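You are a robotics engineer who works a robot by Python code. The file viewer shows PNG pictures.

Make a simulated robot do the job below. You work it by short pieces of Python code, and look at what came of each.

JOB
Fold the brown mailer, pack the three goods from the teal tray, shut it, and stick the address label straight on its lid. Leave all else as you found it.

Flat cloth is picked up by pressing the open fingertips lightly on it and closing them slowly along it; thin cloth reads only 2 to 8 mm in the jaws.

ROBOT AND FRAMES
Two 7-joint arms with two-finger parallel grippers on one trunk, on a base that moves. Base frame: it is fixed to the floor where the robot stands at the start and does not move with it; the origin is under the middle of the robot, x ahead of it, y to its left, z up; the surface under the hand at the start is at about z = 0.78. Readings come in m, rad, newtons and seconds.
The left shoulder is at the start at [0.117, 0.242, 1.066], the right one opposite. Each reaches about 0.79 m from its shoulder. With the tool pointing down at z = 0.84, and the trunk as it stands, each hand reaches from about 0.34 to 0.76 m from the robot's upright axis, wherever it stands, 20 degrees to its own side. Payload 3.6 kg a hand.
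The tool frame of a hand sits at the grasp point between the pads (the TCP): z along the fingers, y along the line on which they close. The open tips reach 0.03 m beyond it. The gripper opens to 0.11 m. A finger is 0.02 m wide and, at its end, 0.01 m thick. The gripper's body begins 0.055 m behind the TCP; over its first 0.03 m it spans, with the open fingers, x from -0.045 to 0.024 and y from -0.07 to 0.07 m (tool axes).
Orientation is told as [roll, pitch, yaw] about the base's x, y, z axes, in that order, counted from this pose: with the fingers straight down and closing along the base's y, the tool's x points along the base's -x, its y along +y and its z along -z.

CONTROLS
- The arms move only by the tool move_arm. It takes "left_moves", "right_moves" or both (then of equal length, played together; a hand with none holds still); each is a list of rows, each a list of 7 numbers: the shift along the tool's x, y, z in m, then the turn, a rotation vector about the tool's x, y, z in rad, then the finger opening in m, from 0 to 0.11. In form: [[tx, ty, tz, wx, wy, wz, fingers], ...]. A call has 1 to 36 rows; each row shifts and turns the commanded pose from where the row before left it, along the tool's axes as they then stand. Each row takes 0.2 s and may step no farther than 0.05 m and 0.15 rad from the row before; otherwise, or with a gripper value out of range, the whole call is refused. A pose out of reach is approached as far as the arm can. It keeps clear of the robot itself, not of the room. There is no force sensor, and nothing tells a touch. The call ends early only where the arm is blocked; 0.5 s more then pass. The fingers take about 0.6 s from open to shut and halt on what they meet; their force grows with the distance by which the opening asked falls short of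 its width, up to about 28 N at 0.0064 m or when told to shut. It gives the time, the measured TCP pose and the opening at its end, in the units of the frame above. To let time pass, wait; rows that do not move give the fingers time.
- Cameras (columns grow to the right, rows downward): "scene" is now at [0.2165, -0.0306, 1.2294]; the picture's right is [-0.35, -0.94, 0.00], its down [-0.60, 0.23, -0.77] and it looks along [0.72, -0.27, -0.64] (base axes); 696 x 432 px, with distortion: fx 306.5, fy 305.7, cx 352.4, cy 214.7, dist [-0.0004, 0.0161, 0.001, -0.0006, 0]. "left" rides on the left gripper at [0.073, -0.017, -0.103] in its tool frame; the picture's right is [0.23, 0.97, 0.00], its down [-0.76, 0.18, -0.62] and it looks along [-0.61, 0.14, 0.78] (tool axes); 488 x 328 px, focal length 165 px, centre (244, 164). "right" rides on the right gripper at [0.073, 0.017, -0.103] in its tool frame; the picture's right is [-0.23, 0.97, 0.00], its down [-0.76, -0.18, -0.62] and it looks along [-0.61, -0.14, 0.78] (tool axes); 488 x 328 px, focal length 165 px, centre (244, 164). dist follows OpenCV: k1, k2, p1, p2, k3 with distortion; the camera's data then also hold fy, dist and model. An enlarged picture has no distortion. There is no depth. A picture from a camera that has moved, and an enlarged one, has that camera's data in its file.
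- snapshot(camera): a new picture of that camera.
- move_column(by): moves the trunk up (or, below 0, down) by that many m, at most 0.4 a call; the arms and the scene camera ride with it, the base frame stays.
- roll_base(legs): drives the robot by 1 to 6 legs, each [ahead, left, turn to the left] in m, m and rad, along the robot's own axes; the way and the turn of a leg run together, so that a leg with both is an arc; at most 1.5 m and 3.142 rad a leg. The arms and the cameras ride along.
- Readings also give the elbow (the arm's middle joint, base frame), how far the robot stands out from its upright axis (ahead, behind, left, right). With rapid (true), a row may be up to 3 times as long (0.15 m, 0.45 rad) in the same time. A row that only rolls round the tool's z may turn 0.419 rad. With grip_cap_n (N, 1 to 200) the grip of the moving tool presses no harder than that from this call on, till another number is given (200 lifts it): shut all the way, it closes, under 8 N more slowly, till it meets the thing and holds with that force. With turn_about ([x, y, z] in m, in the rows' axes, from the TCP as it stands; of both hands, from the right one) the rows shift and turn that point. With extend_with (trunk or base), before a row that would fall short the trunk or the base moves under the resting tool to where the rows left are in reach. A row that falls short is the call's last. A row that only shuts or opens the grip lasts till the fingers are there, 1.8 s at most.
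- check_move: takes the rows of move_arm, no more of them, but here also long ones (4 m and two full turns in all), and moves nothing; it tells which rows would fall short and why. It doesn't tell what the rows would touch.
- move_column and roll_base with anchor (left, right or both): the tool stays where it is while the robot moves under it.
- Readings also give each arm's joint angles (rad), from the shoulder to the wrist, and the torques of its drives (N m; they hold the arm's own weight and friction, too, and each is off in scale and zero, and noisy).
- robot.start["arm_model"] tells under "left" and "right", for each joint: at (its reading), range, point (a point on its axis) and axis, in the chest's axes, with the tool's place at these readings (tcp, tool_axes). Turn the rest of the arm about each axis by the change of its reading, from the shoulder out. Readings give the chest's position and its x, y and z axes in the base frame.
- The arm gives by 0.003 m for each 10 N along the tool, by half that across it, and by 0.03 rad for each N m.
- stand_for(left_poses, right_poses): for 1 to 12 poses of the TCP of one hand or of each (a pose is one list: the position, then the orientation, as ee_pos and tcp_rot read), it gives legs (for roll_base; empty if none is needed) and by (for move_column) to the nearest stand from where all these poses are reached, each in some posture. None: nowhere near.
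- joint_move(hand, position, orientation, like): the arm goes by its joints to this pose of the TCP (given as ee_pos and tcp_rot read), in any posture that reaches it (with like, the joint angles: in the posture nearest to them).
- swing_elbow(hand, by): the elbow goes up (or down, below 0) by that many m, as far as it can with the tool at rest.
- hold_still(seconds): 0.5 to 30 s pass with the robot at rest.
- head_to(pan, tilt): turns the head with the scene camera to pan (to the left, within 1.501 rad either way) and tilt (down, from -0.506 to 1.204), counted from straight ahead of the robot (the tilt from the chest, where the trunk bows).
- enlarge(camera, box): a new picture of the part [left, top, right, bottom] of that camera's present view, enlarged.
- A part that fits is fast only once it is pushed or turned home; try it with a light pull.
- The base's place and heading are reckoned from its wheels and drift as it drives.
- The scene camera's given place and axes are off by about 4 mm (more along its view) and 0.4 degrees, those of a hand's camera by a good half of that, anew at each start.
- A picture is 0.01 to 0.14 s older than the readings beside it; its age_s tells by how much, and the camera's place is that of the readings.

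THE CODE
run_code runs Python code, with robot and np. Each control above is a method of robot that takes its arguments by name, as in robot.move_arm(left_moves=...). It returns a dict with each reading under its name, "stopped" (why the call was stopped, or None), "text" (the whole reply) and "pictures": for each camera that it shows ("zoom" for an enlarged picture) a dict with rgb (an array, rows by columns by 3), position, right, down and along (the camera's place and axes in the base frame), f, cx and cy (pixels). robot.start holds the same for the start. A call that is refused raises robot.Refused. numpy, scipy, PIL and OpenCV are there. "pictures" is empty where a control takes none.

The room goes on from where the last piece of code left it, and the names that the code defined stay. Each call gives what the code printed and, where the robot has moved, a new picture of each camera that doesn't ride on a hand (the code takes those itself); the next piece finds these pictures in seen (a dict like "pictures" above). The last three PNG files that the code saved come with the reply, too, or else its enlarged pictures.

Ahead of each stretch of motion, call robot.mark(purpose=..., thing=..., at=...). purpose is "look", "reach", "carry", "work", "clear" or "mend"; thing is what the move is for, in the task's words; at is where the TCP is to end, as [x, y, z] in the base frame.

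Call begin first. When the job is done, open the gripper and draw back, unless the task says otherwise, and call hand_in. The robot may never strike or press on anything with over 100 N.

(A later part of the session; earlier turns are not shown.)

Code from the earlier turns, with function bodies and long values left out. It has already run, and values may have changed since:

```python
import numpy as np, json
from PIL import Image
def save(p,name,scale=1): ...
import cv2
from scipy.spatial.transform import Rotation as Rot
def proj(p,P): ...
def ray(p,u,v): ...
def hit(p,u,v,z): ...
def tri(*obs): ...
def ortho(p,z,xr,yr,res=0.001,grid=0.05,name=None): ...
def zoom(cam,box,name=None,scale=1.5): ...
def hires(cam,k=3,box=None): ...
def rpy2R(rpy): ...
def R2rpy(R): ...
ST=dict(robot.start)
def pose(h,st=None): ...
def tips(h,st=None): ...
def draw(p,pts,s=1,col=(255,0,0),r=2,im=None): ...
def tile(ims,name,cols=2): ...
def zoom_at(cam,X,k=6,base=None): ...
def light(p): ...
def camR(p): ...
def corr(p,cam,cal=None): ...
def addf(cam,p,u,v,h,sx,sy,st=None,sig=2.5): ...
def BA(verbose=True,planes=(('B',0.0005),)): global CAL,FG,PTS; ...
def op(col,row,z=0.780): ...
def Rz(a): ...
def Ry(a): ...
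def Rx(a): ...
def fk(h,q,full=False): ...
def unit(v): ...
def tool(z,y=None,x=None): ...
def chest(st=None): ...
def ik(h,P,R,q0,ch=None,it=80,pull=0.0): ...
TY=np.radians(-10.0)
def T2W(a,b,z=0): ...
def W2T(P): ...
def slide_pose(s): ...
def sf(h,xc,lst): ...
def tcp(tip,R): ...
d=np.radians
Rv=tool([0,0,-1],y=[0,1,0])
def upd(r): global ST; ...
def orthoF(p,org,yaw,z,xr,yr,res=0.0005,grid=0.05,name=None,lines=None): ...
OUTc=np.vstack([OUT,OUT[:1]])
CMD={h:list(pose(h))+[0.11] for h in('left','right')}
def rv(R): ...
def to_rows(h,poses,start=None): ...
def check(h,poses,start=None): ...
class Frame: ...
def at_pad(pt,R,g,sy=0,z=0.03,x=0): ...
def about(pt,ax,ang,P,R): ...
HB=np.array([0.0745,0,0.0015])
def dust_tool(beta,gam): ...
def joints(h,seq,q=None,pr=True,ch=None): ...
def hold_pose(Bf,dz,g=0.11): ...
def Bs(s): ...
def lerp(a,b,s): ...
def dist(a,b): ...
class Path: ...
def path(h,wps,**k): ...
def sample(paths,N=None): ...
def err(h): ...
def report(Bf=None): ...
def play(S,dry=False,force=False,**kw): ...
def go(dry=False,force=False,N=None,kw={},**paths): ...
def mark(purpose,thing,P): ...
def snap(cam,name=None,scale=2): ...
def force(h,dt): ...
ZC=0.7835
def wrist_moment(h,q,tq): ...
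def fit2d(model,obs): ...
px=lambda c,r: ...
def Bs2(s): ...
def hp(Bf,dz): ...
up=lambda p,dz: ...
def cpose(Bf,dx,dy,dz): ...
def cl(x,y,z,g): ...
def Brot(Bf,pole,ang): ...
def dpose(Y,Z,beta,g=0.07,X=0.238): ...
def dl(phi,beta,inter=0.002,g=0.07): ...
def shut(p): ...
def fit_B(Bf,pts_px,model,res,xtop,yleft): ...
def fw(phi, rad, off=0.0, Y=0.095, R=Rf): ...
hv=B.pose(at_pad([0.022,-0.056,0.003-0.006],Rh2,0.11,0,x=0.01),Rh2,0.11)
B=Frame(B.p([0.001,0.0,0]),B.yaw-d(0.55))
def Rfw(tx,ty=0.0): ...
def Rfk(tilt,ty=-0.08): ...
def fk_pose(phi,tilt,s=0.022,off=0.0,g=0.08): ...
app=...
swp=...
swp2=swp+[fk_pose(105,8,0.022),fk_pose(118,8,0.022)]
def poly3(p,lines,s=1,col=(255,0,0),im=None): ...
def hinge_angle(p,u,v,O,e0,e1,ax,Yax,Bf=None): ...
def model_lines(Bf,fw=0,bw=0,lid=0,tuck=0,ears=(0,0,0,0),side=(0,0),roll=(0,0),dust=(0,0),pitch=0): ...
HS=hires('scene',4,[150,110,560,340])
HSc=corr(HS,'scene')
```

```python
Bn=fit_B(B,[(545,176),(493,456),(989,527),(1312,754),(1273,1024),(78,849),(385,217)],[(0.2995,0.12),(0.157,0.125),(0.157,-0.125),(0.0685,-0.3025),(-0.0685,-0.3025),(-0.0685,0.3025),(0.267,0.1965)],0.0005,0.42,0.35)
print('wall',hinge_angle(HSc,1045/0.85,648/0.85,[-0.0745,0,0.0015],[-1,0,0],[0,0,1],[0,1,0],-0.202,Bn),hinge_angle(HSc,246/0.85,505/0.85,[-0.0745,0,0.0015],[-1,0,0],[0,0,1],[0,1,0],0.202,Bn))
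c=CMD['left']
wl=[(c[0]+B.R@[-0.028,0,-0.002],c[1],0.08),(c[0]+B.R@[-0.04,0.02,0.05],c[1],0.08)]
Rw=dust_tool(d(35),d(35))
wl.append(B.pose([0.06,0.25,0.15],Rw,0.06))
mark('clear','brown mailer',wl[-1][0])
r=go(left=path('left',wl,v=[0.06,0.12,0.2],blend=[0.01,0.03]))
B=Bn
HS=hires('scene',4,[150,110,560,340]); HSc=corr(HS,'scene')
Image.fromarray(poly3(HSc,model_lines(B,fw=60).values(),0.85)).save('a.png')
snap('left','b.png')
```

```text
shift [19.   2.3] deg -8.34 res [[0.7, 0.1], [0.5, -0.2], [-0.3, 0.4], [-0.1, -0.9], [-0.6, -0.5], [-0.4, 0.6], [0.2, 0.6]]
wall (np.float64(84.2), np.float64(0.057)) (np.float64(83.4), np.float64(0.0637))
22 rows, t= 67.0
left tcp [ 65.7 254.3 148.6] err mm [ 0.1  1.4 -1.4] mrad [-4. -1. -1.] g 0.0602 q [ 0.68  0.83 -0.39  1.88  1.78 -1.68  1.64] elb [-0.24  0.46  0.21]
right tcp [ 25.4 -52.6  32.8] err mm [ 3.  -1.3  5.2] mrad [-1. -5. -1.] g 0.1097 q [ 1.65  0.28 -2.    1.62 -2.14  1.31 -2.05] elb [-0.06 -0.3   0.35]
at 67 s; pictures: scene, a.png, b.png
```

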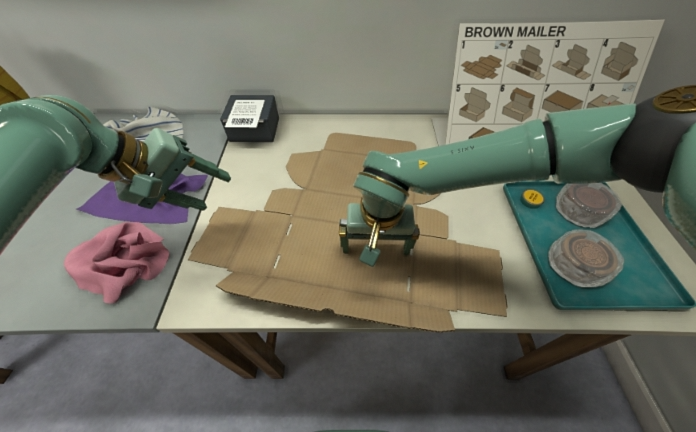

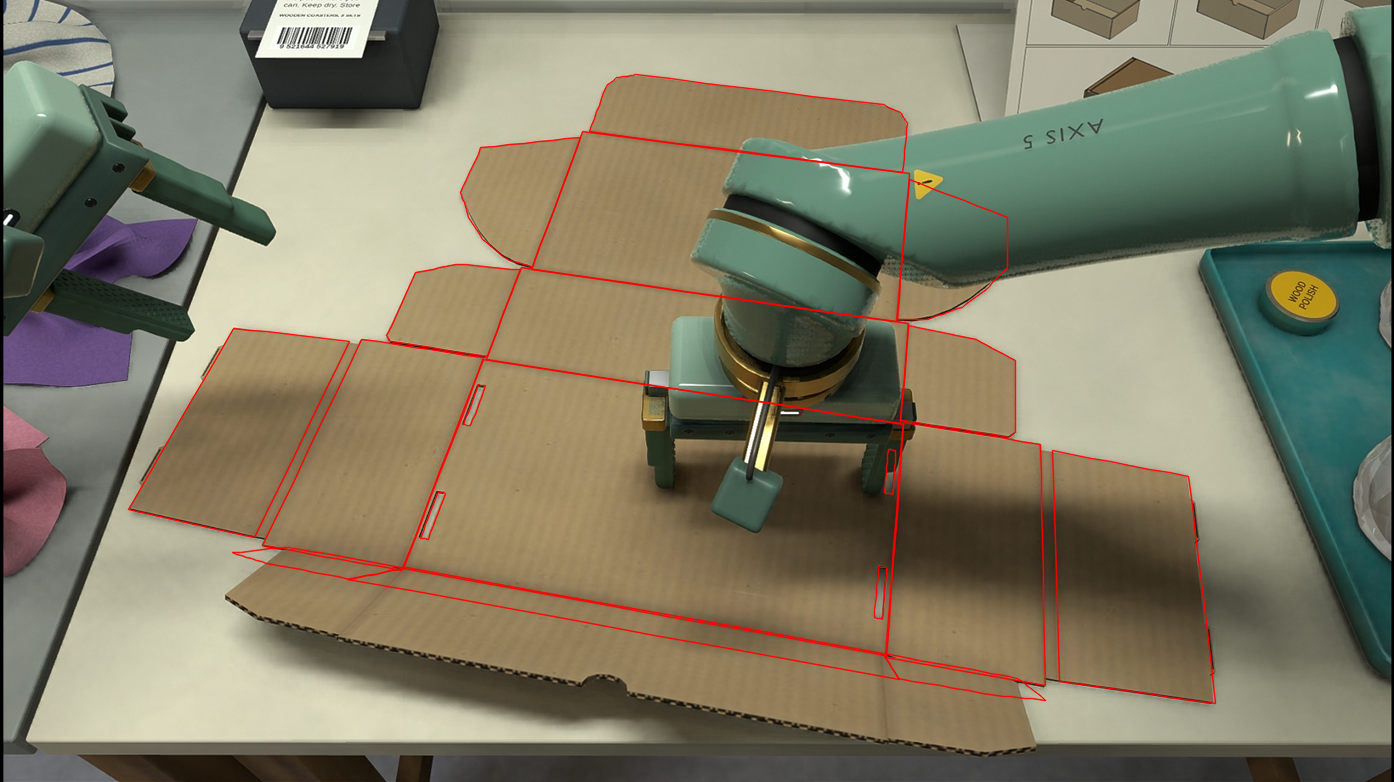

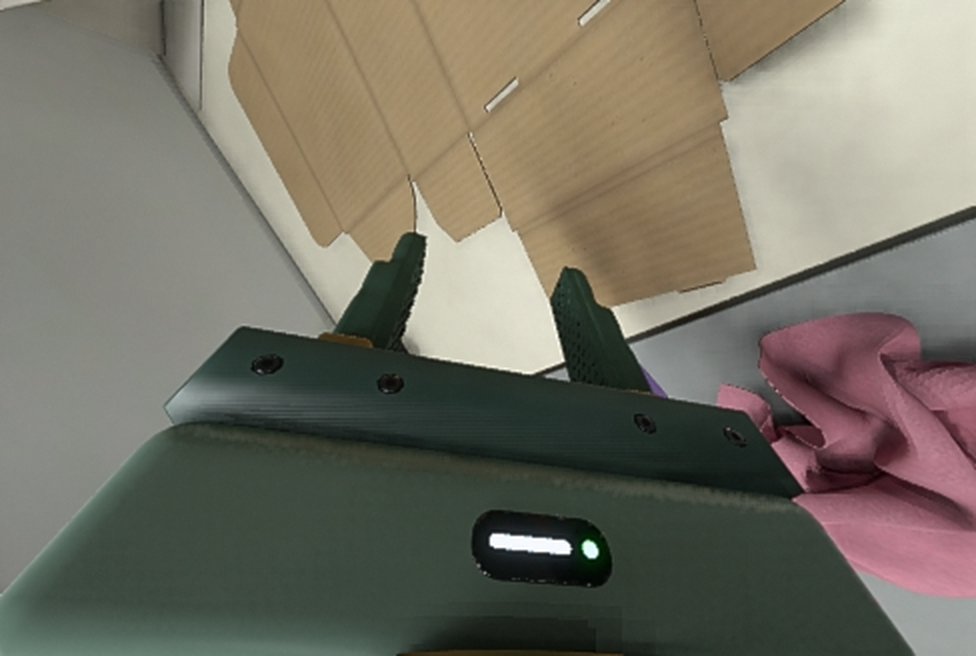

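```python
print('wall',hinge_angle(HSc,1035/0.85,745/0.85,[-0.0745,0,0.0015],[-1,0,0],[0,0,1],[0,1,0],-0.202,B),hinge_angle(HSc,226/0.85,596/0.85,[-0.0745,0,0.0015],[-1,0,0],[0,0,1],[0,1,0],0.202,B))
im=poly3(HSc,[v for k,v in model_lines(B,fw=35).items() if k in('fw','eFL','eFR')],0.85)
im=poly3(HSc,[v for k,v in model_lines(B,fw=40).items() if k in('fw','eFL','eFR')],0.85,(0,0,255),im)
Image.fromarray(im[400:]).save('a.png')
Lp=hires('left',2,[100,0,488,170])
Image.fromarray(poly3(corr(Lp,'left'),model_lines(B,fw=37).values(),1.5)).save('b.png')
```

```text
wall (np.float64(39.0), np.float64(0.0585)) (np.float64(40.7), np.float64(0.0627))
at 67 s; pictures: a.png, b.png
```

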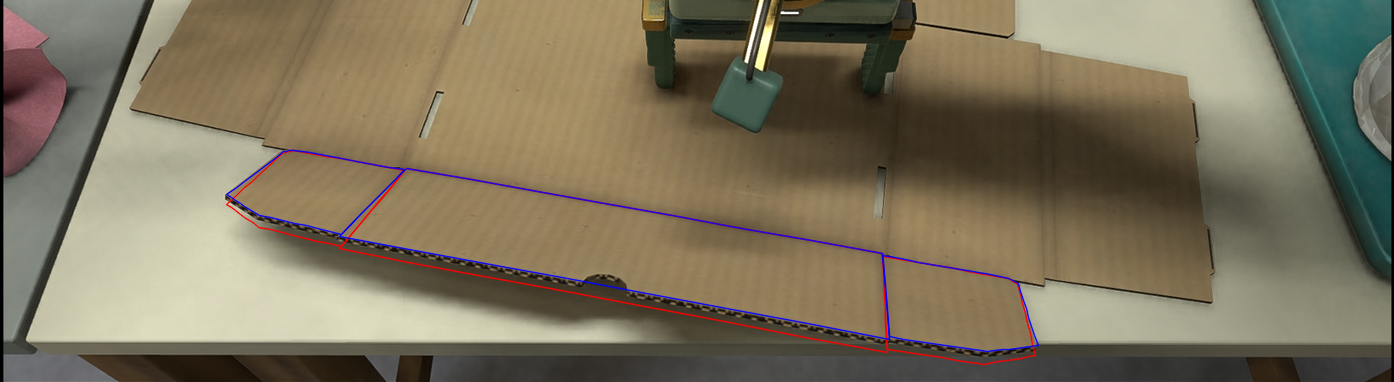

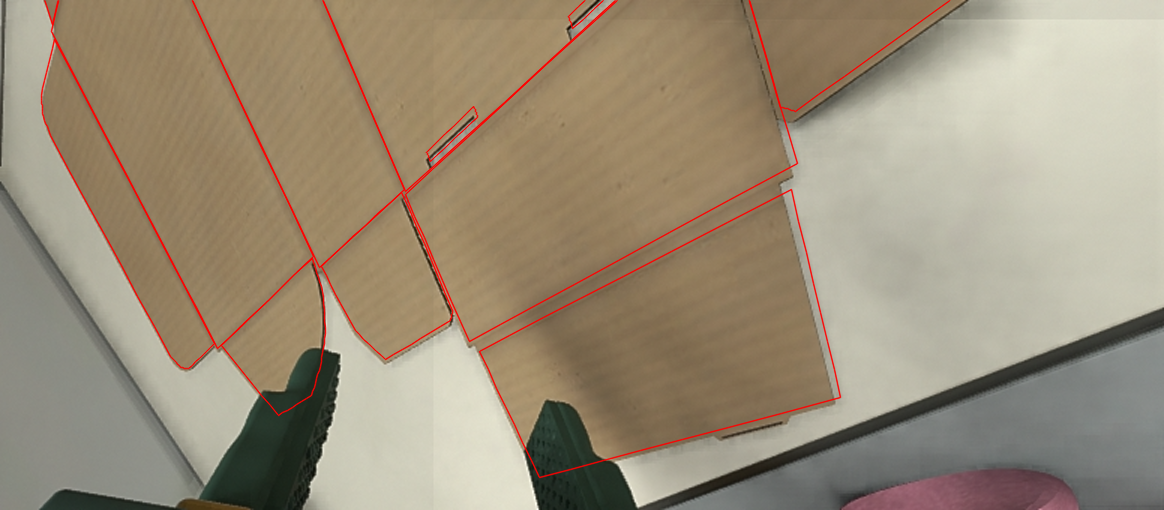

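```python
def press_pose(phi,r=0.068,Y=-0.005,g=0.09,dz=0):
    e=np.array([-np.cos(d(phi)),0,np.sin(d(phi))]); n=np.array([np.sin(d(phi)),0,np.cos(d(phi))])
    return B.pose(at_pad(np.array([-0.0745,Y,0.0015+dz])+r*e+0.0015*n,Rv,g,0,x=0.01),Rv,g)
def ins(Y,Z,beta,gam,g=0.05,X=0.235):
    R=dust_tool(d(beta),d(gam)); return B.pose(at_pad([X,Y,Z],R,g,1),R,g)
def lidpose(th,dl_,eps,gam,g,X=0.24,Y=0.150):
    """pad tip centre at flat (X,Y) on the left dust flap; th back wall, dl_ lid crease, eps dust crease"""
    R=dust_tool(d(90),d(gam)); P=at_pad([X,Y,0.0015],R,0,0)
    P,R=about([0,0.124,0.0015],[1,0,0],d(eps),P,R); P,R=about([0.155,0,0.0015],[0,-1,0],d(dl_),P,R); P,R=about(HB,[0,-1,0],d(th),P,R)
    return B.pose(P,R,g)
def P6(p): return [float(x) for x in list(p[0])+list(R2rpy(p[1]))]
Ls=[ins(0.205,0.012,52,22,X=0.228),lidpose(12,0,28,22,0.01),lidpose(45,10,22,12,0.005),lidpose(90,10,12,0,0.0),lidpose(140,5,-15,0,0)]
Rs=[press_pose(40),press_pose(3)]
print(robot.stand_for(left_poses=[P6(p) for p in Ls[:2]],right_poses=[P6(p) for p in Rs])['text'])
ch0=(np.array([0.2140,-0.2261,1.0716]),np.array([[0.9486,-0.1647,-0.2703],[0.171,0.9853,-0.0002],[0.2664,-0.046,0.9628]]).T); ch1=chest()
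for s in (0,0.5,1):
    l=lerp((ch0[0],ch0[1],0),(ch1[0],ch1[1],0),s); print('trunk',s)
    joints('left',Ls,ch=l[:2]); joints('right',Rs,ch=l[:2])
print(check('right',[up(CMD['right'],0.06)]+Rs)); print(check('left',Ls))
```

```text
legs: [[0.075, 0.15, 0.0], [0.0, 0.0, -0.524]]
by: 0.0
trunk 0
[ 1.41  0.24 -0.4   0.52  1.9  -1.75  0.68] 0.0002 elbow [-0.043  0.303  0.182]
[ 1.13  0.22 -0.22  0.9   1.92 -1.55  0.34] 0.0 elbow [-0.083  0.303  0.107]
[ 0.94  0.2   0.03  1.27  2.16 -1.73 -0.09] 0.0 elbow [-0.12   0.304  0.064]
[ 0.76  0.22  0.16  1.6   2.53 -2.08 -0.47] 0.0 elbow [-0.164  0.313  0.031]
[ 0.68  0.67 -0.23  1.73  2.84 -2.08 -1.45] 0.0037 elbow [-0.208  0.428  0.068]
[ 1.97  0.11 -1.74  2.09 -2.03  1.64 -1.49] 0.0 elbow [-0.019 -0.249  0.322]
[ 1.91  0.07 -1.82  2.1  -2.11  1.58 -1.39] 0.0 elbow [-0.018 -0.236  0.299]
trunk 0.5
[ 1.44  0.15 -0.35  0.15  1.78 -1.6   0.37] 0.0199 elbow [-0.051  0.278  0.258]
[ 1.4   0.11 -0.13  0.05  1.9  -1.5  -0.22] 0.0026 elbow [-0.053  0.271  0.246]
[ 1.53  0.19  0.16  0.05  2.04 -1.89 -0.86] 0.1201 elbow [-0.049  0.304  0.288]
[ 1.79  0.34  0.23  0.05  2.1  -2.42 -1.42] 0.2911 elbow [-0.06   0.352  0.366]
[ 2.93  1.    1.53  0.05  2.84 -2.84  0.3 ] 0.9088 elbow [-0.293  0.519  0.469]
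[ 1.83  0.11 -1.84  2.01 -2.11  1.56 -1.51] 0.0 elbow [-0.037 -0.248  0.342]
[ 1.76  0.07 -1.92  2.   -2.19  1.5  -1.42] 0.0 elbow [-0.038 -0.236  0.318]
trunk 1
[ 1.36  0.12 -0.19  0.05  1.59 -1.48  0.22] 0.0508 elbow [-0.071  0.272  0.303]
[ 1.19  0.08  0.1   0.24  1.64 -1.45 -0.2 ] 0.0316 elbow [-0.09   0.269  0.252]
[ 1.02  0.06  0.35  0.6   1.92 -1.91 -0.52] 0.0003 elbow [-0.118  0.27   0.207]
[ 0.72  0.08  0.31  1.18  2.45 -2.37 -0.67] 0.0 elbow [-0.184  0.275  0.14 ]
[ 0.58  0.37 -0.09  1.33  2.8  -2.53 -1.41] 0.0003 elbow [-0.227  0.353  0.133]
[ 1.68  0.1  -1.92  1.89 -2.17  1.48 -1.55] 0.0001 elbow [-0.058 -0.246  0.362]
[ 1.61  0.06 -1.99  1.87 -2.24  1.43 -1.48] 0.0 elbow [-0.061 -0.235  0.337]
every row is in reach
left hand would fall short: row 1, 2, 3 (row 1: the arm is stretched; short by 0.051 m and 0.105 rad; another posture of the arm reaches the last pose; with extend_with the robot looks for a place from which the rows are in reach)
at 67 s; pictures: scene
```

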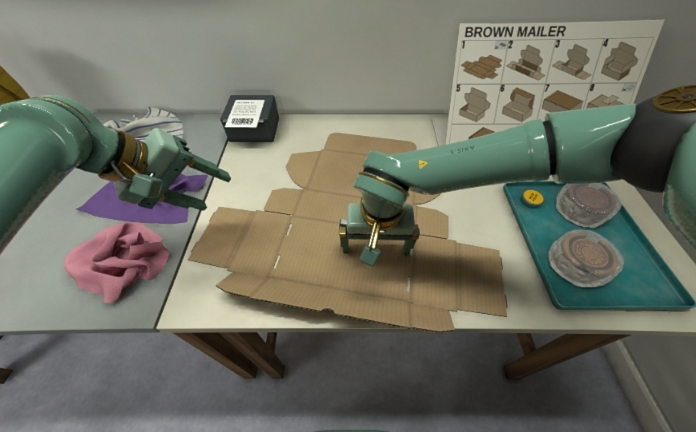

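```python
def rpose():
    x,y,hd=ST['robot x, y, heading']; pc,Rc=chest(); return Frame([x,y,0],np.arctan2(-Rc[0,1],Rc[1,1]))
def moved(F2,seq):
    F=rpose(); return [(F.p(F2.inv(p[0])),F.R@F2.R.T@p[1],p[2]) for p in seq]
print(W2T(rpose().o),np.degrees(rpose().yaw-TY))
for a_,b_,ps in((-0.295,-0.27,-10),(-0.285,-0.26,-13),(-0.30,-0.24,-17)):
    F2=Frame(T2W(a_,b_),TY+d(ps)); print(a_,b_,ps,'box at',np.round(F2.inv(B.o),3))
    l=moved(F2,Ls); rr=moved(F2,[press_pose(40,Y=-0.03),press_pose(3,Y=-0.03)])
    joints('left',l); joints('right',rr)
    print(check('left',l)); print(check('right',[up(CMD['right'],0.06)]+rr))
```

```text
[-0.32421957 -0.33174001  0.        ] 0.15996271891992836
-0.295 -0.27 -10 box at [0.437 0.023 0.78 ]
[ 1.05  0.31 -0.27  0.6   1.77 -1.55  0.54] 0.0001 elbow [-0.121  0.33   0.222]
[ 0.83  0.24 -0.09  0.84  1.85 -1.39  0.09] 0.0 elbow [-0.16   0.314  0.169]
[ 0.62  0.21  0.13  1.24  2.1  -1.62 -0.36] 0.0 elbow [-0.212  0.31   0.127]
[ 0.4   0.19  0.27  1.59  2.41 -2.   -0.77] 0.0 elbow [-0.271  0.307  0.099]
[ 0.26  0.39  0.1   1.71  2.64 -2.3  -1.45] 0.0001 elbow [-0.313  0.361  0.105]
[ 1.71  0.17 -1.97  2.06 -2.21  1.46 -1.61] 0.0002 elbow [-0.058 -0.267  0.369]
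[ 1.63  0.13 -2.05  2.04 -2.3   1.4  -1.53] 0.0 elbow [-0.06  -0.257  0.344]
every row is in reach
every row is in reach
-0.285 -0.26 -13 box at [0.428 0.034 0.78 ]
[ 0.91  0.39 -0.25  0.86  1.79 -1.55  0.67] 0.0001 elbow [-0.154  0.355  0.193]
[ 0.72  0.29 -0.07  1.02  1.84 -1.36  0.16] 0.0001 elbow [-0.189  0.33   0.15 ]
[ 0.52  0.24  0.16  1.36  2.11 -1.56 -0.34] 0.0 elbow [-0.238  0.321  0.116]
[ 0.32  0.21  0.3   1.69  2.41 -1.95 -0.78] 0.0 elbow [-0.297  0.314  0.092]
[ 0.17  0.39  0.16  1.79  2.62 -2.26 -1.46] 0.0001 elbow [-0.34   0.363  0.101]
[ 1.71  0.15 -1.97  2.07 -2.21  1.46 -1.64] 0.0 elbow [-0.058 -0.26   0.369]
[ 1.63  0.11 -2.06  2.05 -2.31  1.4  -1.55] 0.0 elbow [-0.06  -0.25   0.344]
every row is in reach
every row is in reach
-0.3 -0.24 -17 box at [0.444 0.049 0.78 ]
[ 0.89  0.43 -0.21  0.86  1.78 -1.53  0.68] 0.0001 elbow [-0.161  0.366  0.193]
[ 0.71  0.32 -0.03  1.02  1.84 -1.33  0.16] 0.0001 elbow [-0.193  0.339  0.15 ]
[ 0.51  0.26  0.19  1.37  2.1  -1.53 -0.35] 0.0 elbow [-0.243  0.328  0.116]
[ 0.3   0.21  0.35  1.69  2.38 -1.91 -0.8 ] 0.0 elbow [-0.302  0.317  0.092]
[ 0.15  0.37  0.22  1.8   2.59 -2.24 -1.46] 0.0 elbow [-0.346  0.36   0.099]
[ 1.71  0.14 -1.97  1.99 -2.17  1.44 -1.77] 0.0001 elbow [-0.058 -0.257  0.371]
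[ 1.64  0.11 -2.04  1.98 -2.26  1.39 -1.69] 0.0 elbow [-0.06  -0.25   0.345]
every row is in reach
every row is in reach
at 67 s; pictures: scene
```

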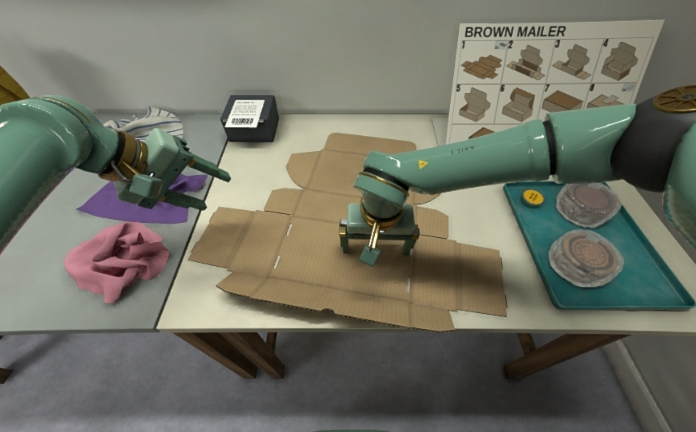

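```python
def roll_to(F2,anchor=None):
    F=rpose(); dth=F2.yaw-F.yaw; dl_=Rz(-F.yaw-dth/2)@(F2.o-F.o)/np.sinc(dth/2/np.pi)
    rel={h:(F.inv(CMD[h][0]),F.R.T@CMD[h][1]) for h in CMD}
    kw=dict(anchor=anchor) if anchor else {}
    r=upd(robot.roll_base(legs=[[float(dl_[0]),float(dl_[1]),float(dth)]],**kw))
    print(r['stopped'],ST['robot x, y, heading'])
    for h in CMD:
        if anchor not in(h,'both'): CMD[h]=list(pose(h))+[CMD[h][2]]
    return r
F2=Frame(T2W(-0.29,-0.26),TY+d(-12))
hov=up(press_pose(40,Y=-0.03),0.03)
hov0=moved(F2,[hov])[0]
mark('reach','brown mailer',hov[0])
r=go(right=path('right',[up(CMD['right'],0.07),hov0],v=0.18,blend=0.05))
r=roll_to(F2); report(B)
HS=hires('scene',4,[130,100,540,380]); HSc=corr(HS,'scene')
orthoF(HSc,B.o,B.yaw,ZC,(-0.18,0.40),(-0.33,0.33),name='a.png',lines=[OUTc]);
```

```text
8 rows, t= 69.5
left tcp [ 65.6 254.1 148.9] err mm [-0.1  1.2 -1.1] mrad [-3. -3. -1.] g 0.0602 q [ 0.68  0.83 -0.39  1.88  1.78 -1.68  1.64] elb [-0.24  0.46  0.21]
right tcp [-130.8   -7.2  107.2] err mm [ 0.2 -1.6  0.8] mrad [ 0. -3. -3.] g 0.0903 q [ 1.78  0.18 -1.92  2.11 -2.15  1.49 -1.65] elb [-0.06 -0.27  0.39]
None [0.1646, -0.1431, -0.384]
left tcp [ 87.9 223.4 149.1] err mm [0. 0. 0.] mrad [0. 0. 0.] g 0.0602 q [ 0.68  0.83 -0.39  1.88  1.78 -1.68  1.64] elb [-0.21  0.44  0.21]
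right tcp [-115.4  -30.7  106.4] err mm [0. 0. 0.] mrad [0. 0. 0.] g 0.0903 q [ 1.77  0.18 -1.92  2.11 -2.15  1.49 -1.65] elb [-0.05 -0.3   0.39]
at 71 s; pictures: scene, a.png
```

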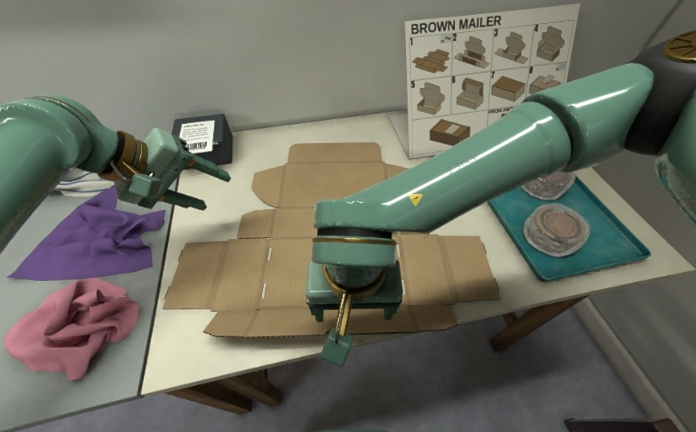

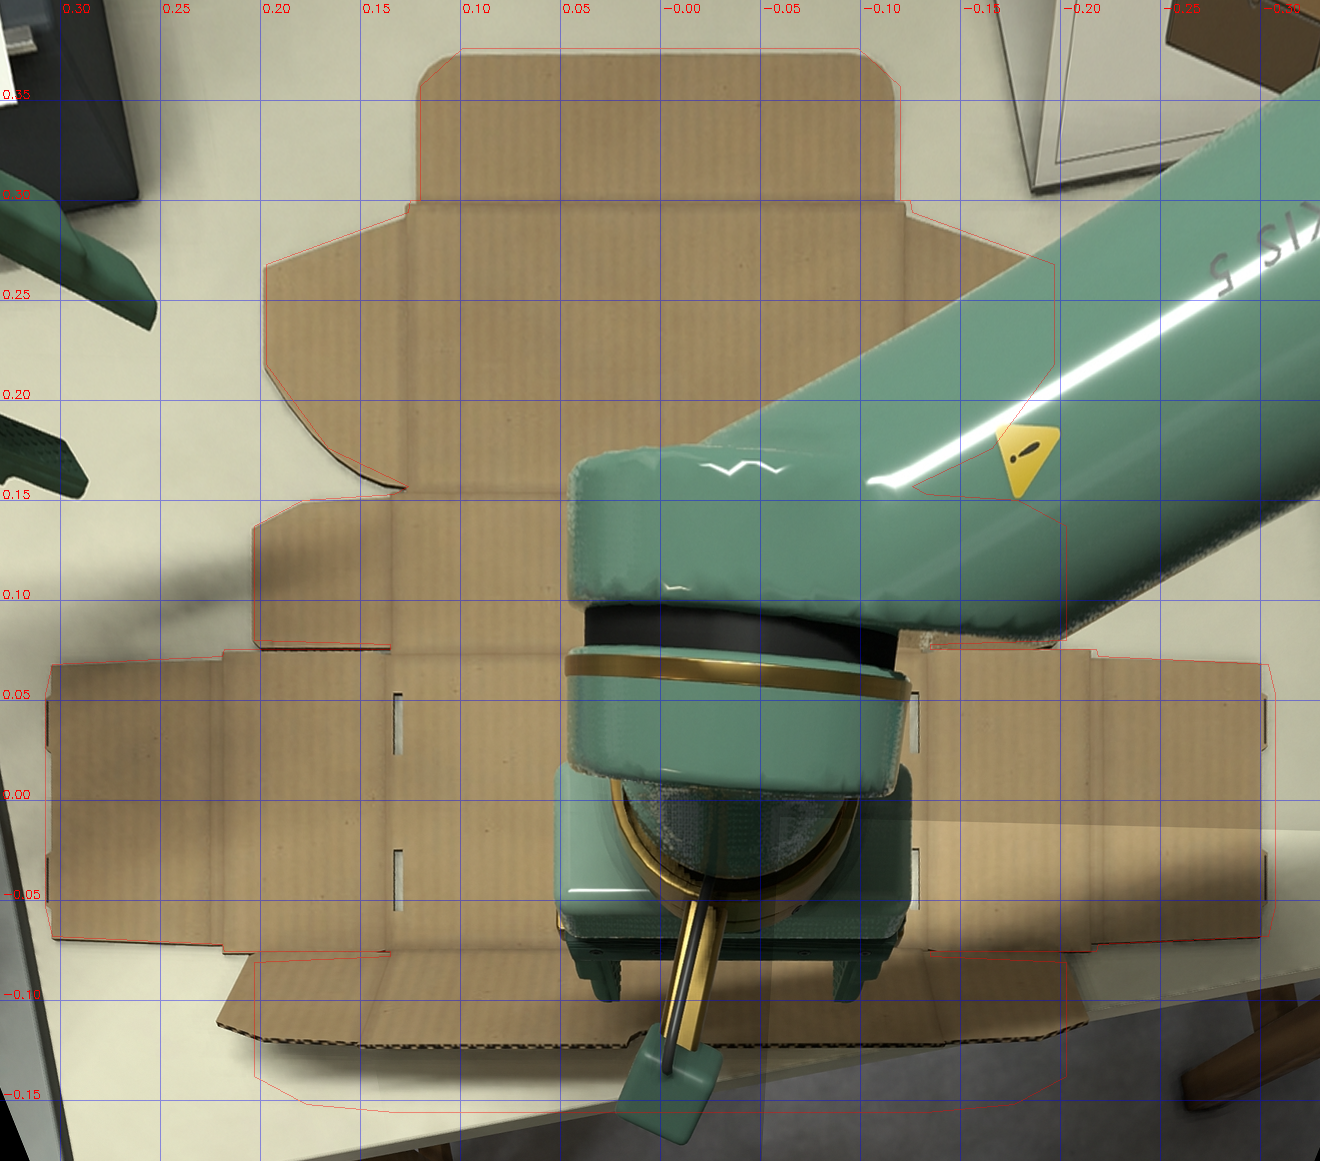

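```python
B=Frame(B.p([-0.0003,0.0022,0]),B.yaw+d(0.08))
wr=[press_pose(ph,Y=-0.03) for ph in(42,30,18,4)]
wl=[ins(0.245,0.06,45,25,X=0.2),ins(0.222,0.022,50,22,X=0.222)]
mark('work','brown mailer',wr[-1][0])
r=go(right=path('right',wr,v=[0.08,0.05,0.05,0.05],blend=0.005),left=path('left',wl,v=0.12,blend=0.02))
report(B)
snap('left','a.png'); p=zoom('scene',[190,110,420,260]); 
Image.fromarray(poly3(corr(p,'scene'),model_lines(B,fw=4).values(),1.8)).save('b.png')
```

```text
9 rows, t= 73.8
left tcp [272.2 193.5  62.4] err mm [-0.1  0.1  2. ] mrad [-4. -2.  2.] g 0.0504 q [ 0.94  0.44 -0.32  0.86  1.83 -1.57  0.7 ] elb [-0.04  0.36  0.21]
right tcp [-120.8    2.6   38.3] err mm [ 0.2 -1.7  0.6] mrad [-2. -4. -2.] g 0.0903 q [ 1.64  0.13 -2.05  2.05 -2.31  1.41 -1.55] elb [-0.09 -0.26  0.34]
left tcp [219.3 228.5  62.4] err mm [-0.1  0.1  2. ] mrad [-4. -3.  2.] g 0.0504 q [ 0.94  0.44 -0.32  0.86  1.83 -1.57  0.7 ] elb [-0.12  0.34  0.21]
right tcp [-131.8  -31.7   38.3] err mm [ 0.5 -1.7  0.6] mrad [-1. -4. -2.] g 0.0903 q [ 1.64  0.13 -2.05  2.05 -2.31  1.41 -1.55] elb [-0.05 -0.28  0.34]
at 74 s; pictures: scene, a.png, b.png
```

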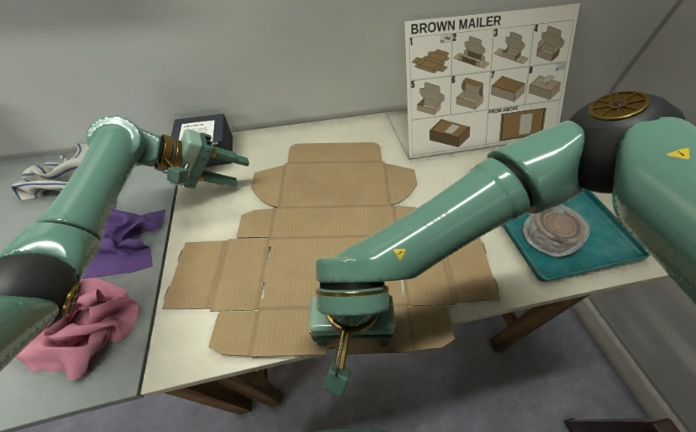

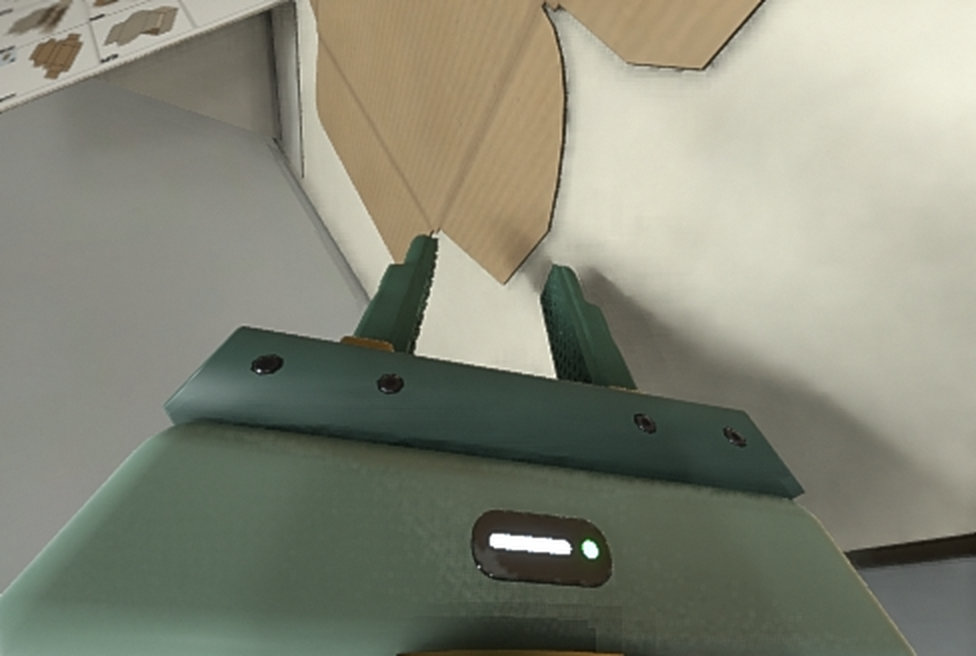

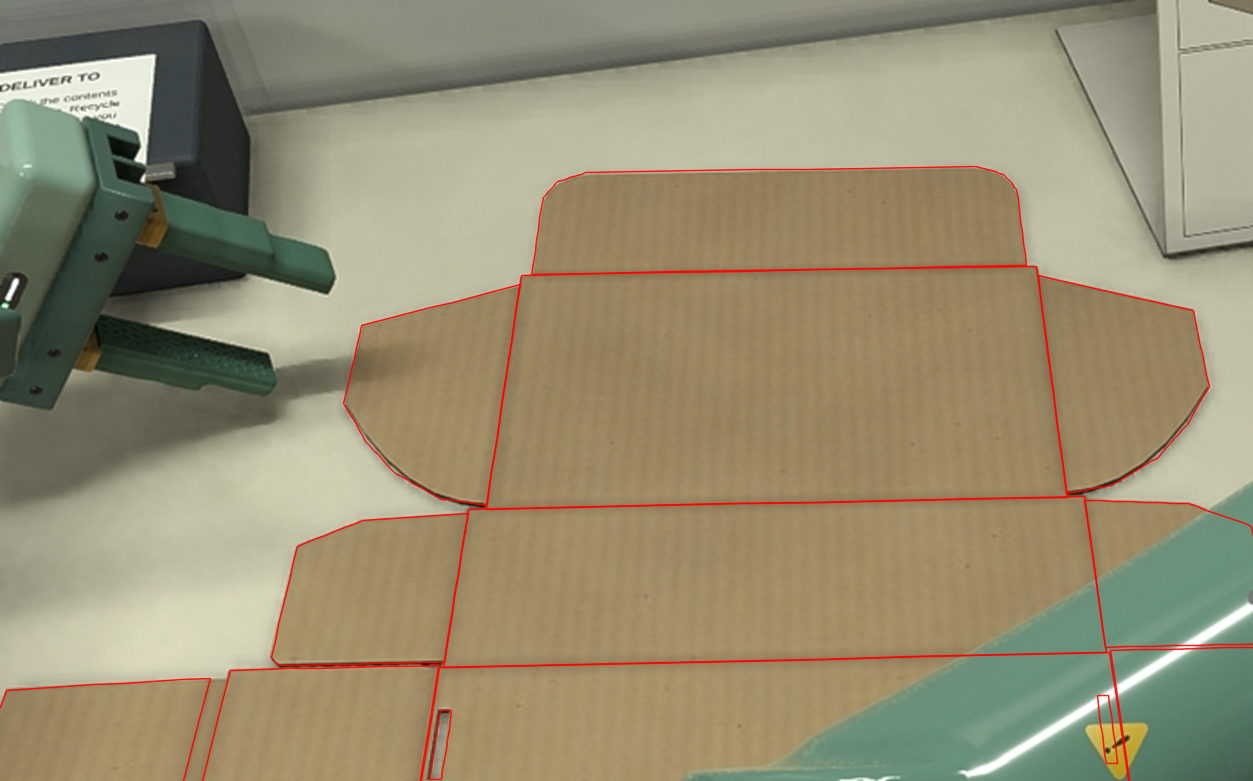

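```python
LOG=[]
_upd=upd
def upd(r):
    r=_upd(r); LOG.append({k:ST[k] for k in ST if k not in('pictures','text','arm_model')}); return r
tqp=np.array(ST['right_joint torques']); qp=np.array(ST['right_joint angles'])
def W(phi,depth=0.045,g=0.0,Y=-0.035,out=0.0,dz=0.0,Bf=None,cam=-1,dx=0):
    Bf=Bf or B
    e=np.array([-np.cos(d(phi)),0,np.sin(d(phi))]); n=np.array([-np.sin(d(phi)),0,-np.cos(d(phi))])
    R=tool(-e,x=[0,cam,0]); tip=np.array([-0.0745+dx,Y,0.0015+dz])+(0.0805-depth)*e+out*n
    return Bf.pose(at_pad(tip,R,g),R,g)
wr=[press_pose(25,Y=-0.03),up(press_pose(44,Y=-0.03),0.02),W(70,-0.012,0.075,out=0.014)]
print(check('right',wr+[W(66,0.045,0.075,out=0.013),W(90),W(135),W(150),W(85,dz=0.08)]))
mark('reach','brown mailer',wr[-1][0])
r=go(right=path('right',wr,v=[0.08,0.1,0.15],blend=0.01))
report(B)
HS=hires('scene',3,[170,200,520,400]); HSc=corr(HS,'scene')
im=poly3(HSc,model_lines(B,fw=40).values(),1.3)
im=poly3(HSc,[v for k,v in model_lines(B,fw=20).items() if k in('fw','eFL','eFR')],1.3,(0,0,255),im)
Image.fromarray(im).save('a.png'); snap('right','b.png')
```

```text
right hand would fall short: row 3, 4, 5, 6, 7, 8 (row 3: the arm would meet the robot's body; short by 0.005 m and 0.401 rad; another posture of the arm reaches the last pose; with extend_with the robot looks for a place from which the rows are in reach)
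NOT MOVED: right hand would fall short: row 14, 15, 16, 17 (row 14: the arm would meet the robot's body; short by 0.001 m and 0.105 rad; the last pose is in reach with the trunk moved by 0.1 m; with extend_with the robot looks for a place from which the rows are in reach)
left tcp [219.3 228.5  62.4] err mm [-0.1  0.1  2. ] mrad [-4. -3.  2.] g 0.0504 q [ 0.94  0.44 -0.32  0.86  1.83 -1.57  0.7 ] elb [-0.12  0.34  0.21]
right tcp [-131.8  -31.7   38.3] err mm [ 0.5 -1.7  0.6] mrad [-1. -4. -2.] g 0.0903 q [ 1.64  0.13 -2.05  2.05 -2.31  1.41 -1.55] elb [-0.05 -0.28  0.34]
at 74 s; pictures: scene, a.png, b.png
```

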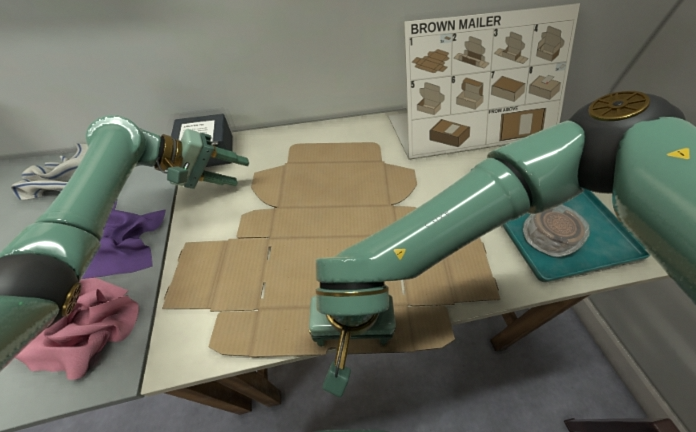

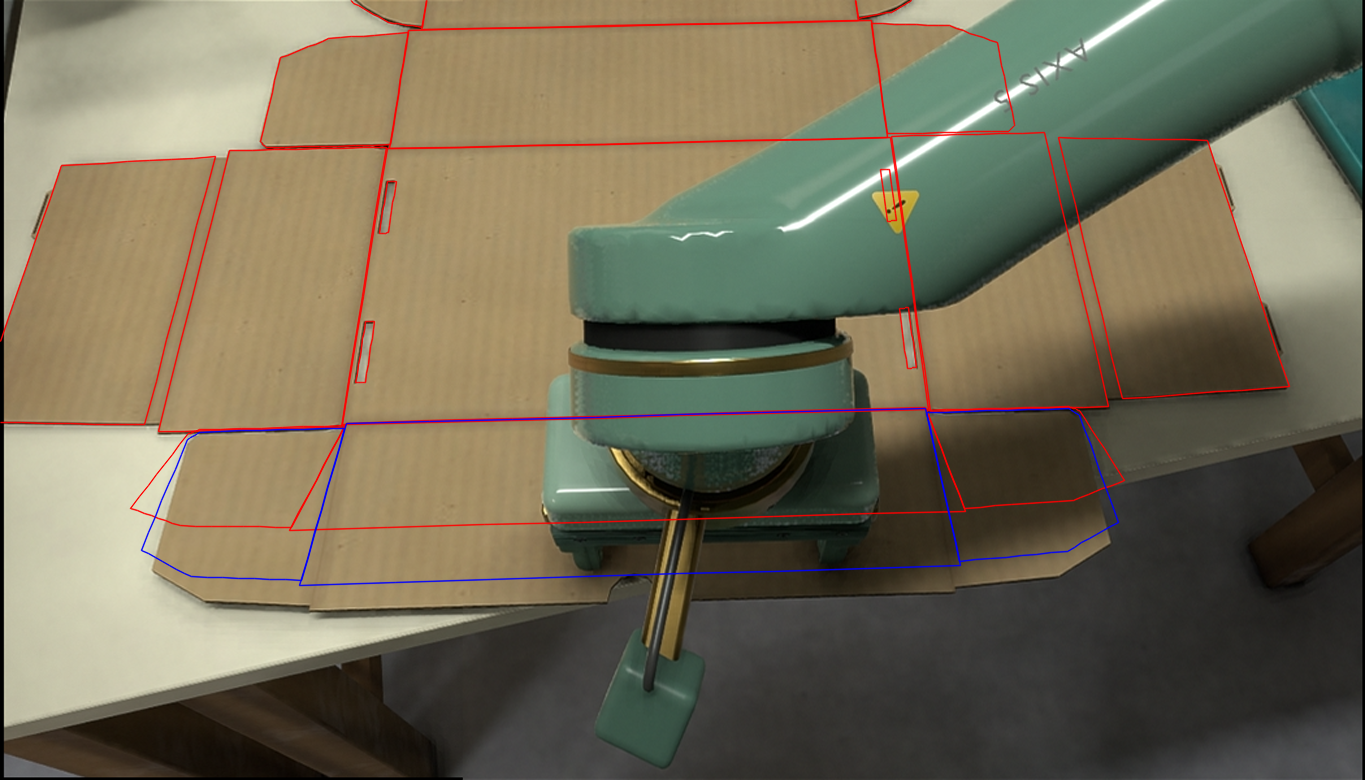

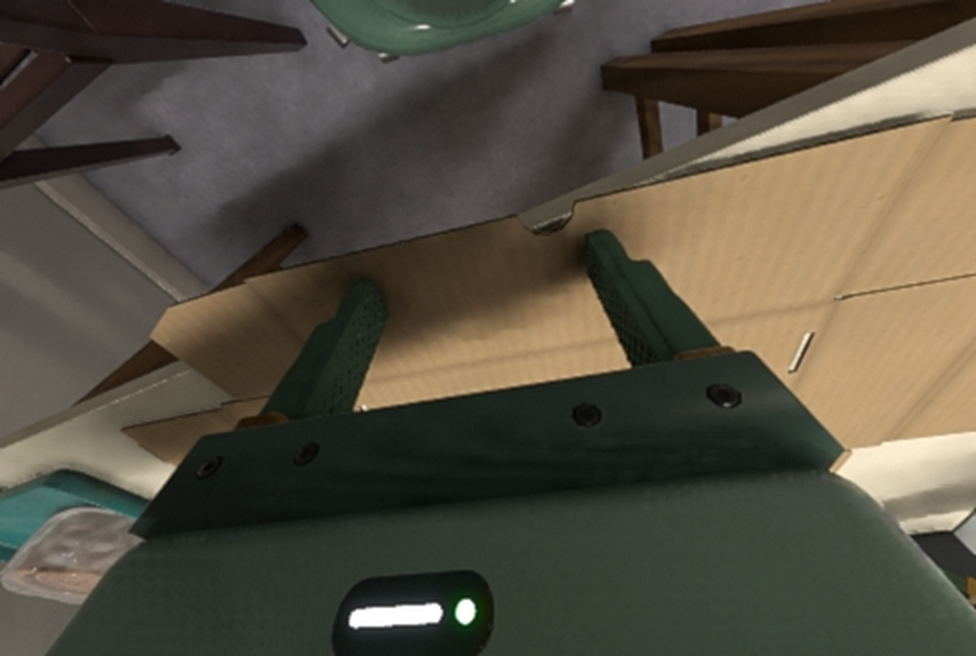

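```python
Rw_=W(86)[1]
def V(Xnear,Z,g,Y=-0.035,R=None):
    R=Rw_ if R is None else R
    return (at_pad(B.p([Xnear,Y,Z]),R,g,1),R,g)
wr=[press_pose(25,Y=-0.03),up(press_pose(44,Y=-0.03),0.015),V(-0.146,0.075,0.075)]
print(check('right',wr+[V(-0.146,0.02,0.075),W(86,0.05),W(135),W(150),W(88,dz=0.08)]))
mark('reach','brown mailer',wr[-1][0])
r=go(right=path('right',wr,v=[0.08,0.1,0.15],blend=0.01))
report(B)
HS=hires('scene',3,[170,200,520,400]); HSc=corr(HS,'scene')
im=poly3(HSc,model_lines(B,fw=40).values(),1.3)
im=poly3(HSc,[v for k,v in model_lines(B,fw=20).items() if k in('fw','eFL','eFR')],1.3,(0,0,255),im)
Image.fromarray(im).save('a.png'); snap('right','b.png'); print(tqp,ST['right_joint torques'])
```

```text
right hand would fall short: row 6, 7, 8 (row 6: joint 7 at its end (1 is at the shoulder); short by 0.051 m and 0.82 rad; another posture of the arm reaches the last pose; with extend_with the robot looks for a place from which the rows are in reach)
17 rows, t= 78.3
left tcp [272.3 193.4  62.3] err mm [-0.1  0.   1.9] mrad [-4. -2.  2.] g 0.0504 q [ 0.94  0.44 -0.32  0.87  1.83 -1.57  0.71] elb [-0.04  0.37  0.2 ]
right tcp [-101.6   -5.7  107.8] err mm [-1.  -1.2  0.3] mrad [ 4.  0. -1.] g 0.0754 q [ 2.    0.07 -2.11  2.14 -2.02  1.2  -3.01] elb [-0.09 -0.25  0.46]
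left tcp [219.3 228.4  62.3] err mm [-0.1 -0.   1.9] mrad [-4. -3.  2.] g 0.0504 q [ 0.94  0.44 -0.32  0.87  1.83 -1.57  0.71] elb [-0.12  0.34  0.2 ]
right tcp [-111.4  -36.3  107.8] err mm [-0.7 -1.3  0.3] mrad [ 4.  1. -1.] g 0.0754 q [ 2.    0.07 -2.11  2.14 -2.02  1.2  -3.01] elb [-0.05 -0.27  0.46]
[ 1.204e+01 -2.100e-01  5.840e+00  2.010e+00  1.000e-02 -1.700e-01
  3.000e-02] [12.53, 1.21, 5.87, 0.12, -0.14, 0.04, 0.02]
at 78 s; pictures: scene, a.png, b.png
```

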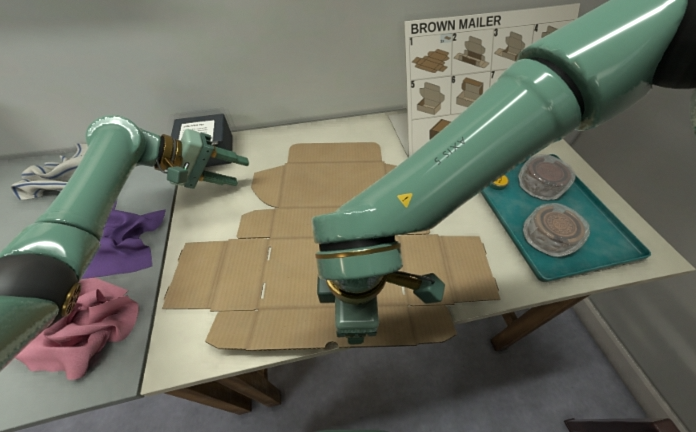

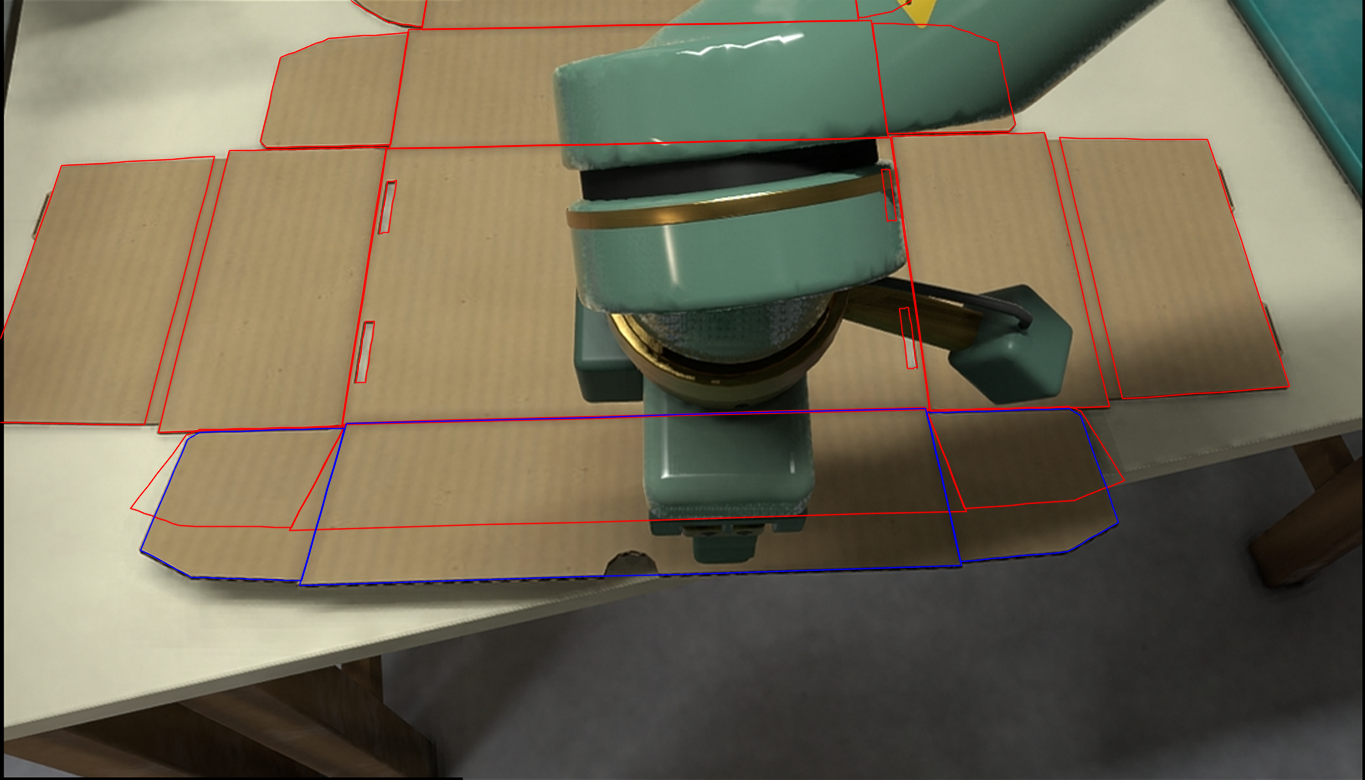

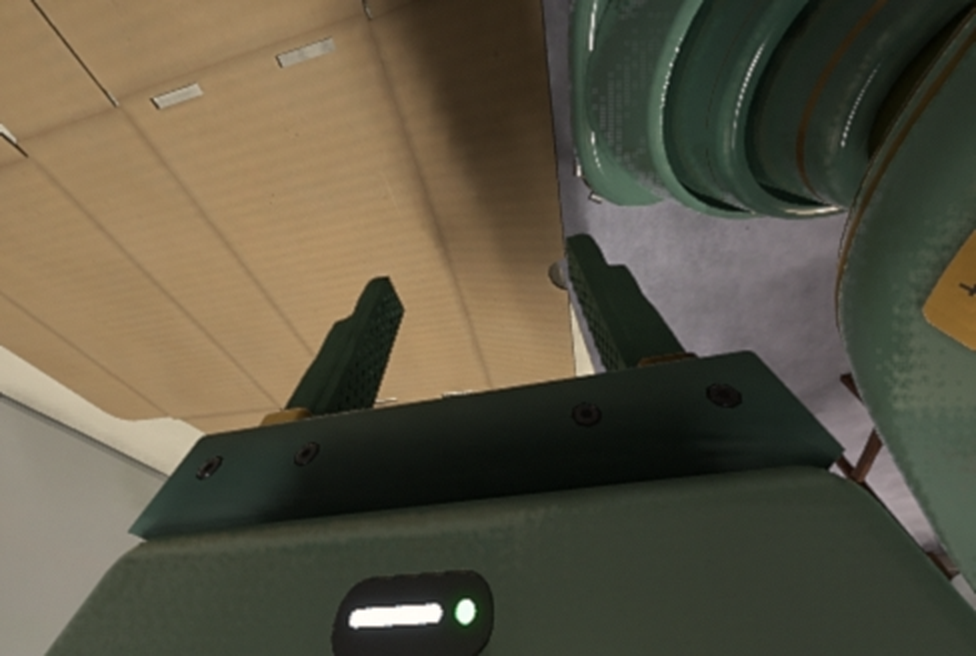

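```python
q=np.array(ST['right_joint angles'])
for cam in(-1,1):
  for Y in(-0.035,-0.09):
    q0=q.copy(); 
    if cam==1: q0[6]+=np.pi
    print('cam',cam,'Y',Y); joints('right',[W(ph,Y=Y,cam=cam) for ph in(88,110,135)],q=q0)
Rw_=W(86,cam=1)[1]
def V(Xnear,Z,g,Y=-0.035,R=None):
    R=Rw_ if R is None else R
    return (at_pad(B.p([Xnear,Y,Z]),R,g,-1),R,g)
c=CMD['right']
roll=[(c[0],c[1]@Rz(a),0.075) for a in (1.0,2.0)]
print(check('right',roll+[V(-0.156,0.06,0.085),V(-0.156,0.007,0.085),W(88,0.03,cam=1),W(135,0.03,cam=1),W(145,0.03,cam=1),W(88,dz=0.09,cam=1)]))
```

```text
cam -1 Y -0.035
[ 2.2  -0.21 -2.47  1.96 -1.57  0.62 -2.98] 0.011 elbow [-0.099 -0.16   0.503]
[ 1.77  0.13 -2.09  1.65 -1.57  1.29 -2.98] 0.23 elbow [-0.086 -0.262  0.385]
[ 1.49  0.08 -1.88  1.16 -1.57  1.86 -2.98] 0.405 elbow [-0.094 -0.243  0.304]
cam -1 Y -0.09
[ 2.18 -0.03 -2.5   2.09 -1.78  0.66 -2.98] 0.0003 elbow [-0.099 -0.219  0.501]
[ 1.82  0.26 -2.16  1.77 -1.57  1.23 -2.98] 0.2379 elbow [-0.1   -0.303  0.399]
[ 1.52  0.22 -1.92  1.28 -1.57  1.84 -2.98] 0.4135 elbow [-0.103 -0.287  0.313]
cam 1 Y -0.035
[ 1.88  0.09 -2.15  1.96 -2.02  1.17 -0.04] 0.0001 elbow [-0.085 -0.251  0.417]
[ 1.76  0.11 -2.08  1.59 -1.55  1.35 -0.68] 0.0 elbow [-0.085 -0.258  0.381]
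[ 1.57 -0.05 -2.1   0.95 -1.38  1.89 -1.37] 0.0 elbow [-0.084 -0.205  0.321]
cam 1 Y -0.09
[ 1.91  0.25 -2.21  2.09 -2.08  1.14 -0.05] 0.0 elbow [-0.101 -0.299  0.424]
[ 1.8   0.26 -2.14  1.71 -1.55  1.3  -0.72] 0.0 elbow [-0.099 -0.301  0.394]
[ 1.62  0.09 -2.16  1.12 -1.34  1.82 -1.38] 0.0 elbow [-0.088 -0.252  0.337]
every row is in reach
at 78 s; pictures: scene
```

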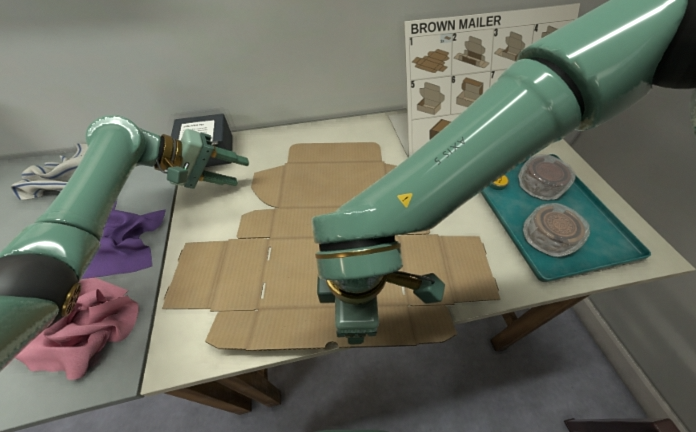

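```python
Rw_=W(90,cam=1)[1]
c=CMD['right']; tgt=V(-0.156,0.055,0.085)
n=7; S=[(c[0],c[1]@Rz(2.5*(i+1)/n),0.085) for i in range(n)]
S+=sample({'right':Path(S[-1],[tgt,V(-0.156,0.006,0.085)],v=[0.15,0.08],w=0.72,blend=0.01,ease=0.15)})['right']
mark('reach','brown mailer',S[-1][0])
r=play({'right':S})
snap('right','a.png')
S=[shut(CMD['right'])]
mark('work','brown mailer',S[-1][0])
r=play({'right':S},grip_cap_n=12)
snap('right','b.png'); zoom('scene',[170,200,520,400],'c.png')
```

```text
Traceback (most recent call last):
  File "code17", line 36, in sample
    ok=all(np.linalg.norm(r[:3])<0.0495 and np.linalg.norm(r[3:6])<0.149 for h in S for r in to_rows(h,S[h]))
  File "code17", line 36, in <genexpr>
    ok=all(np.linalg.norm(r[:3])<0.0495 and np.linalg.norm(r[3:6])<0.149 for h in S for r in to_rows(h,S[h]))
                                                                                             ~~~~~~~^^^^^^^^
  File "code15", line 8, in to_rows
    rows.append([float(x) for x in list(R.T@(P1-P))+list(rv(R.T@R1))]+[float(min(max(g1,0),0.11))]); P,R=P1,R1
                                                         ~~^^^^^^^^
  File "code15", line 4, in rv
    def rv(R): return Rot.from_matrix(R).as_rotvec()
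                      ~~~~~~~~~~~~~~~~~~~~~~~~~~~~^^
<run_path>.BrokenOff: this piece has run for an hour
at 78 s; pictures: none, as the robot has not moved
```

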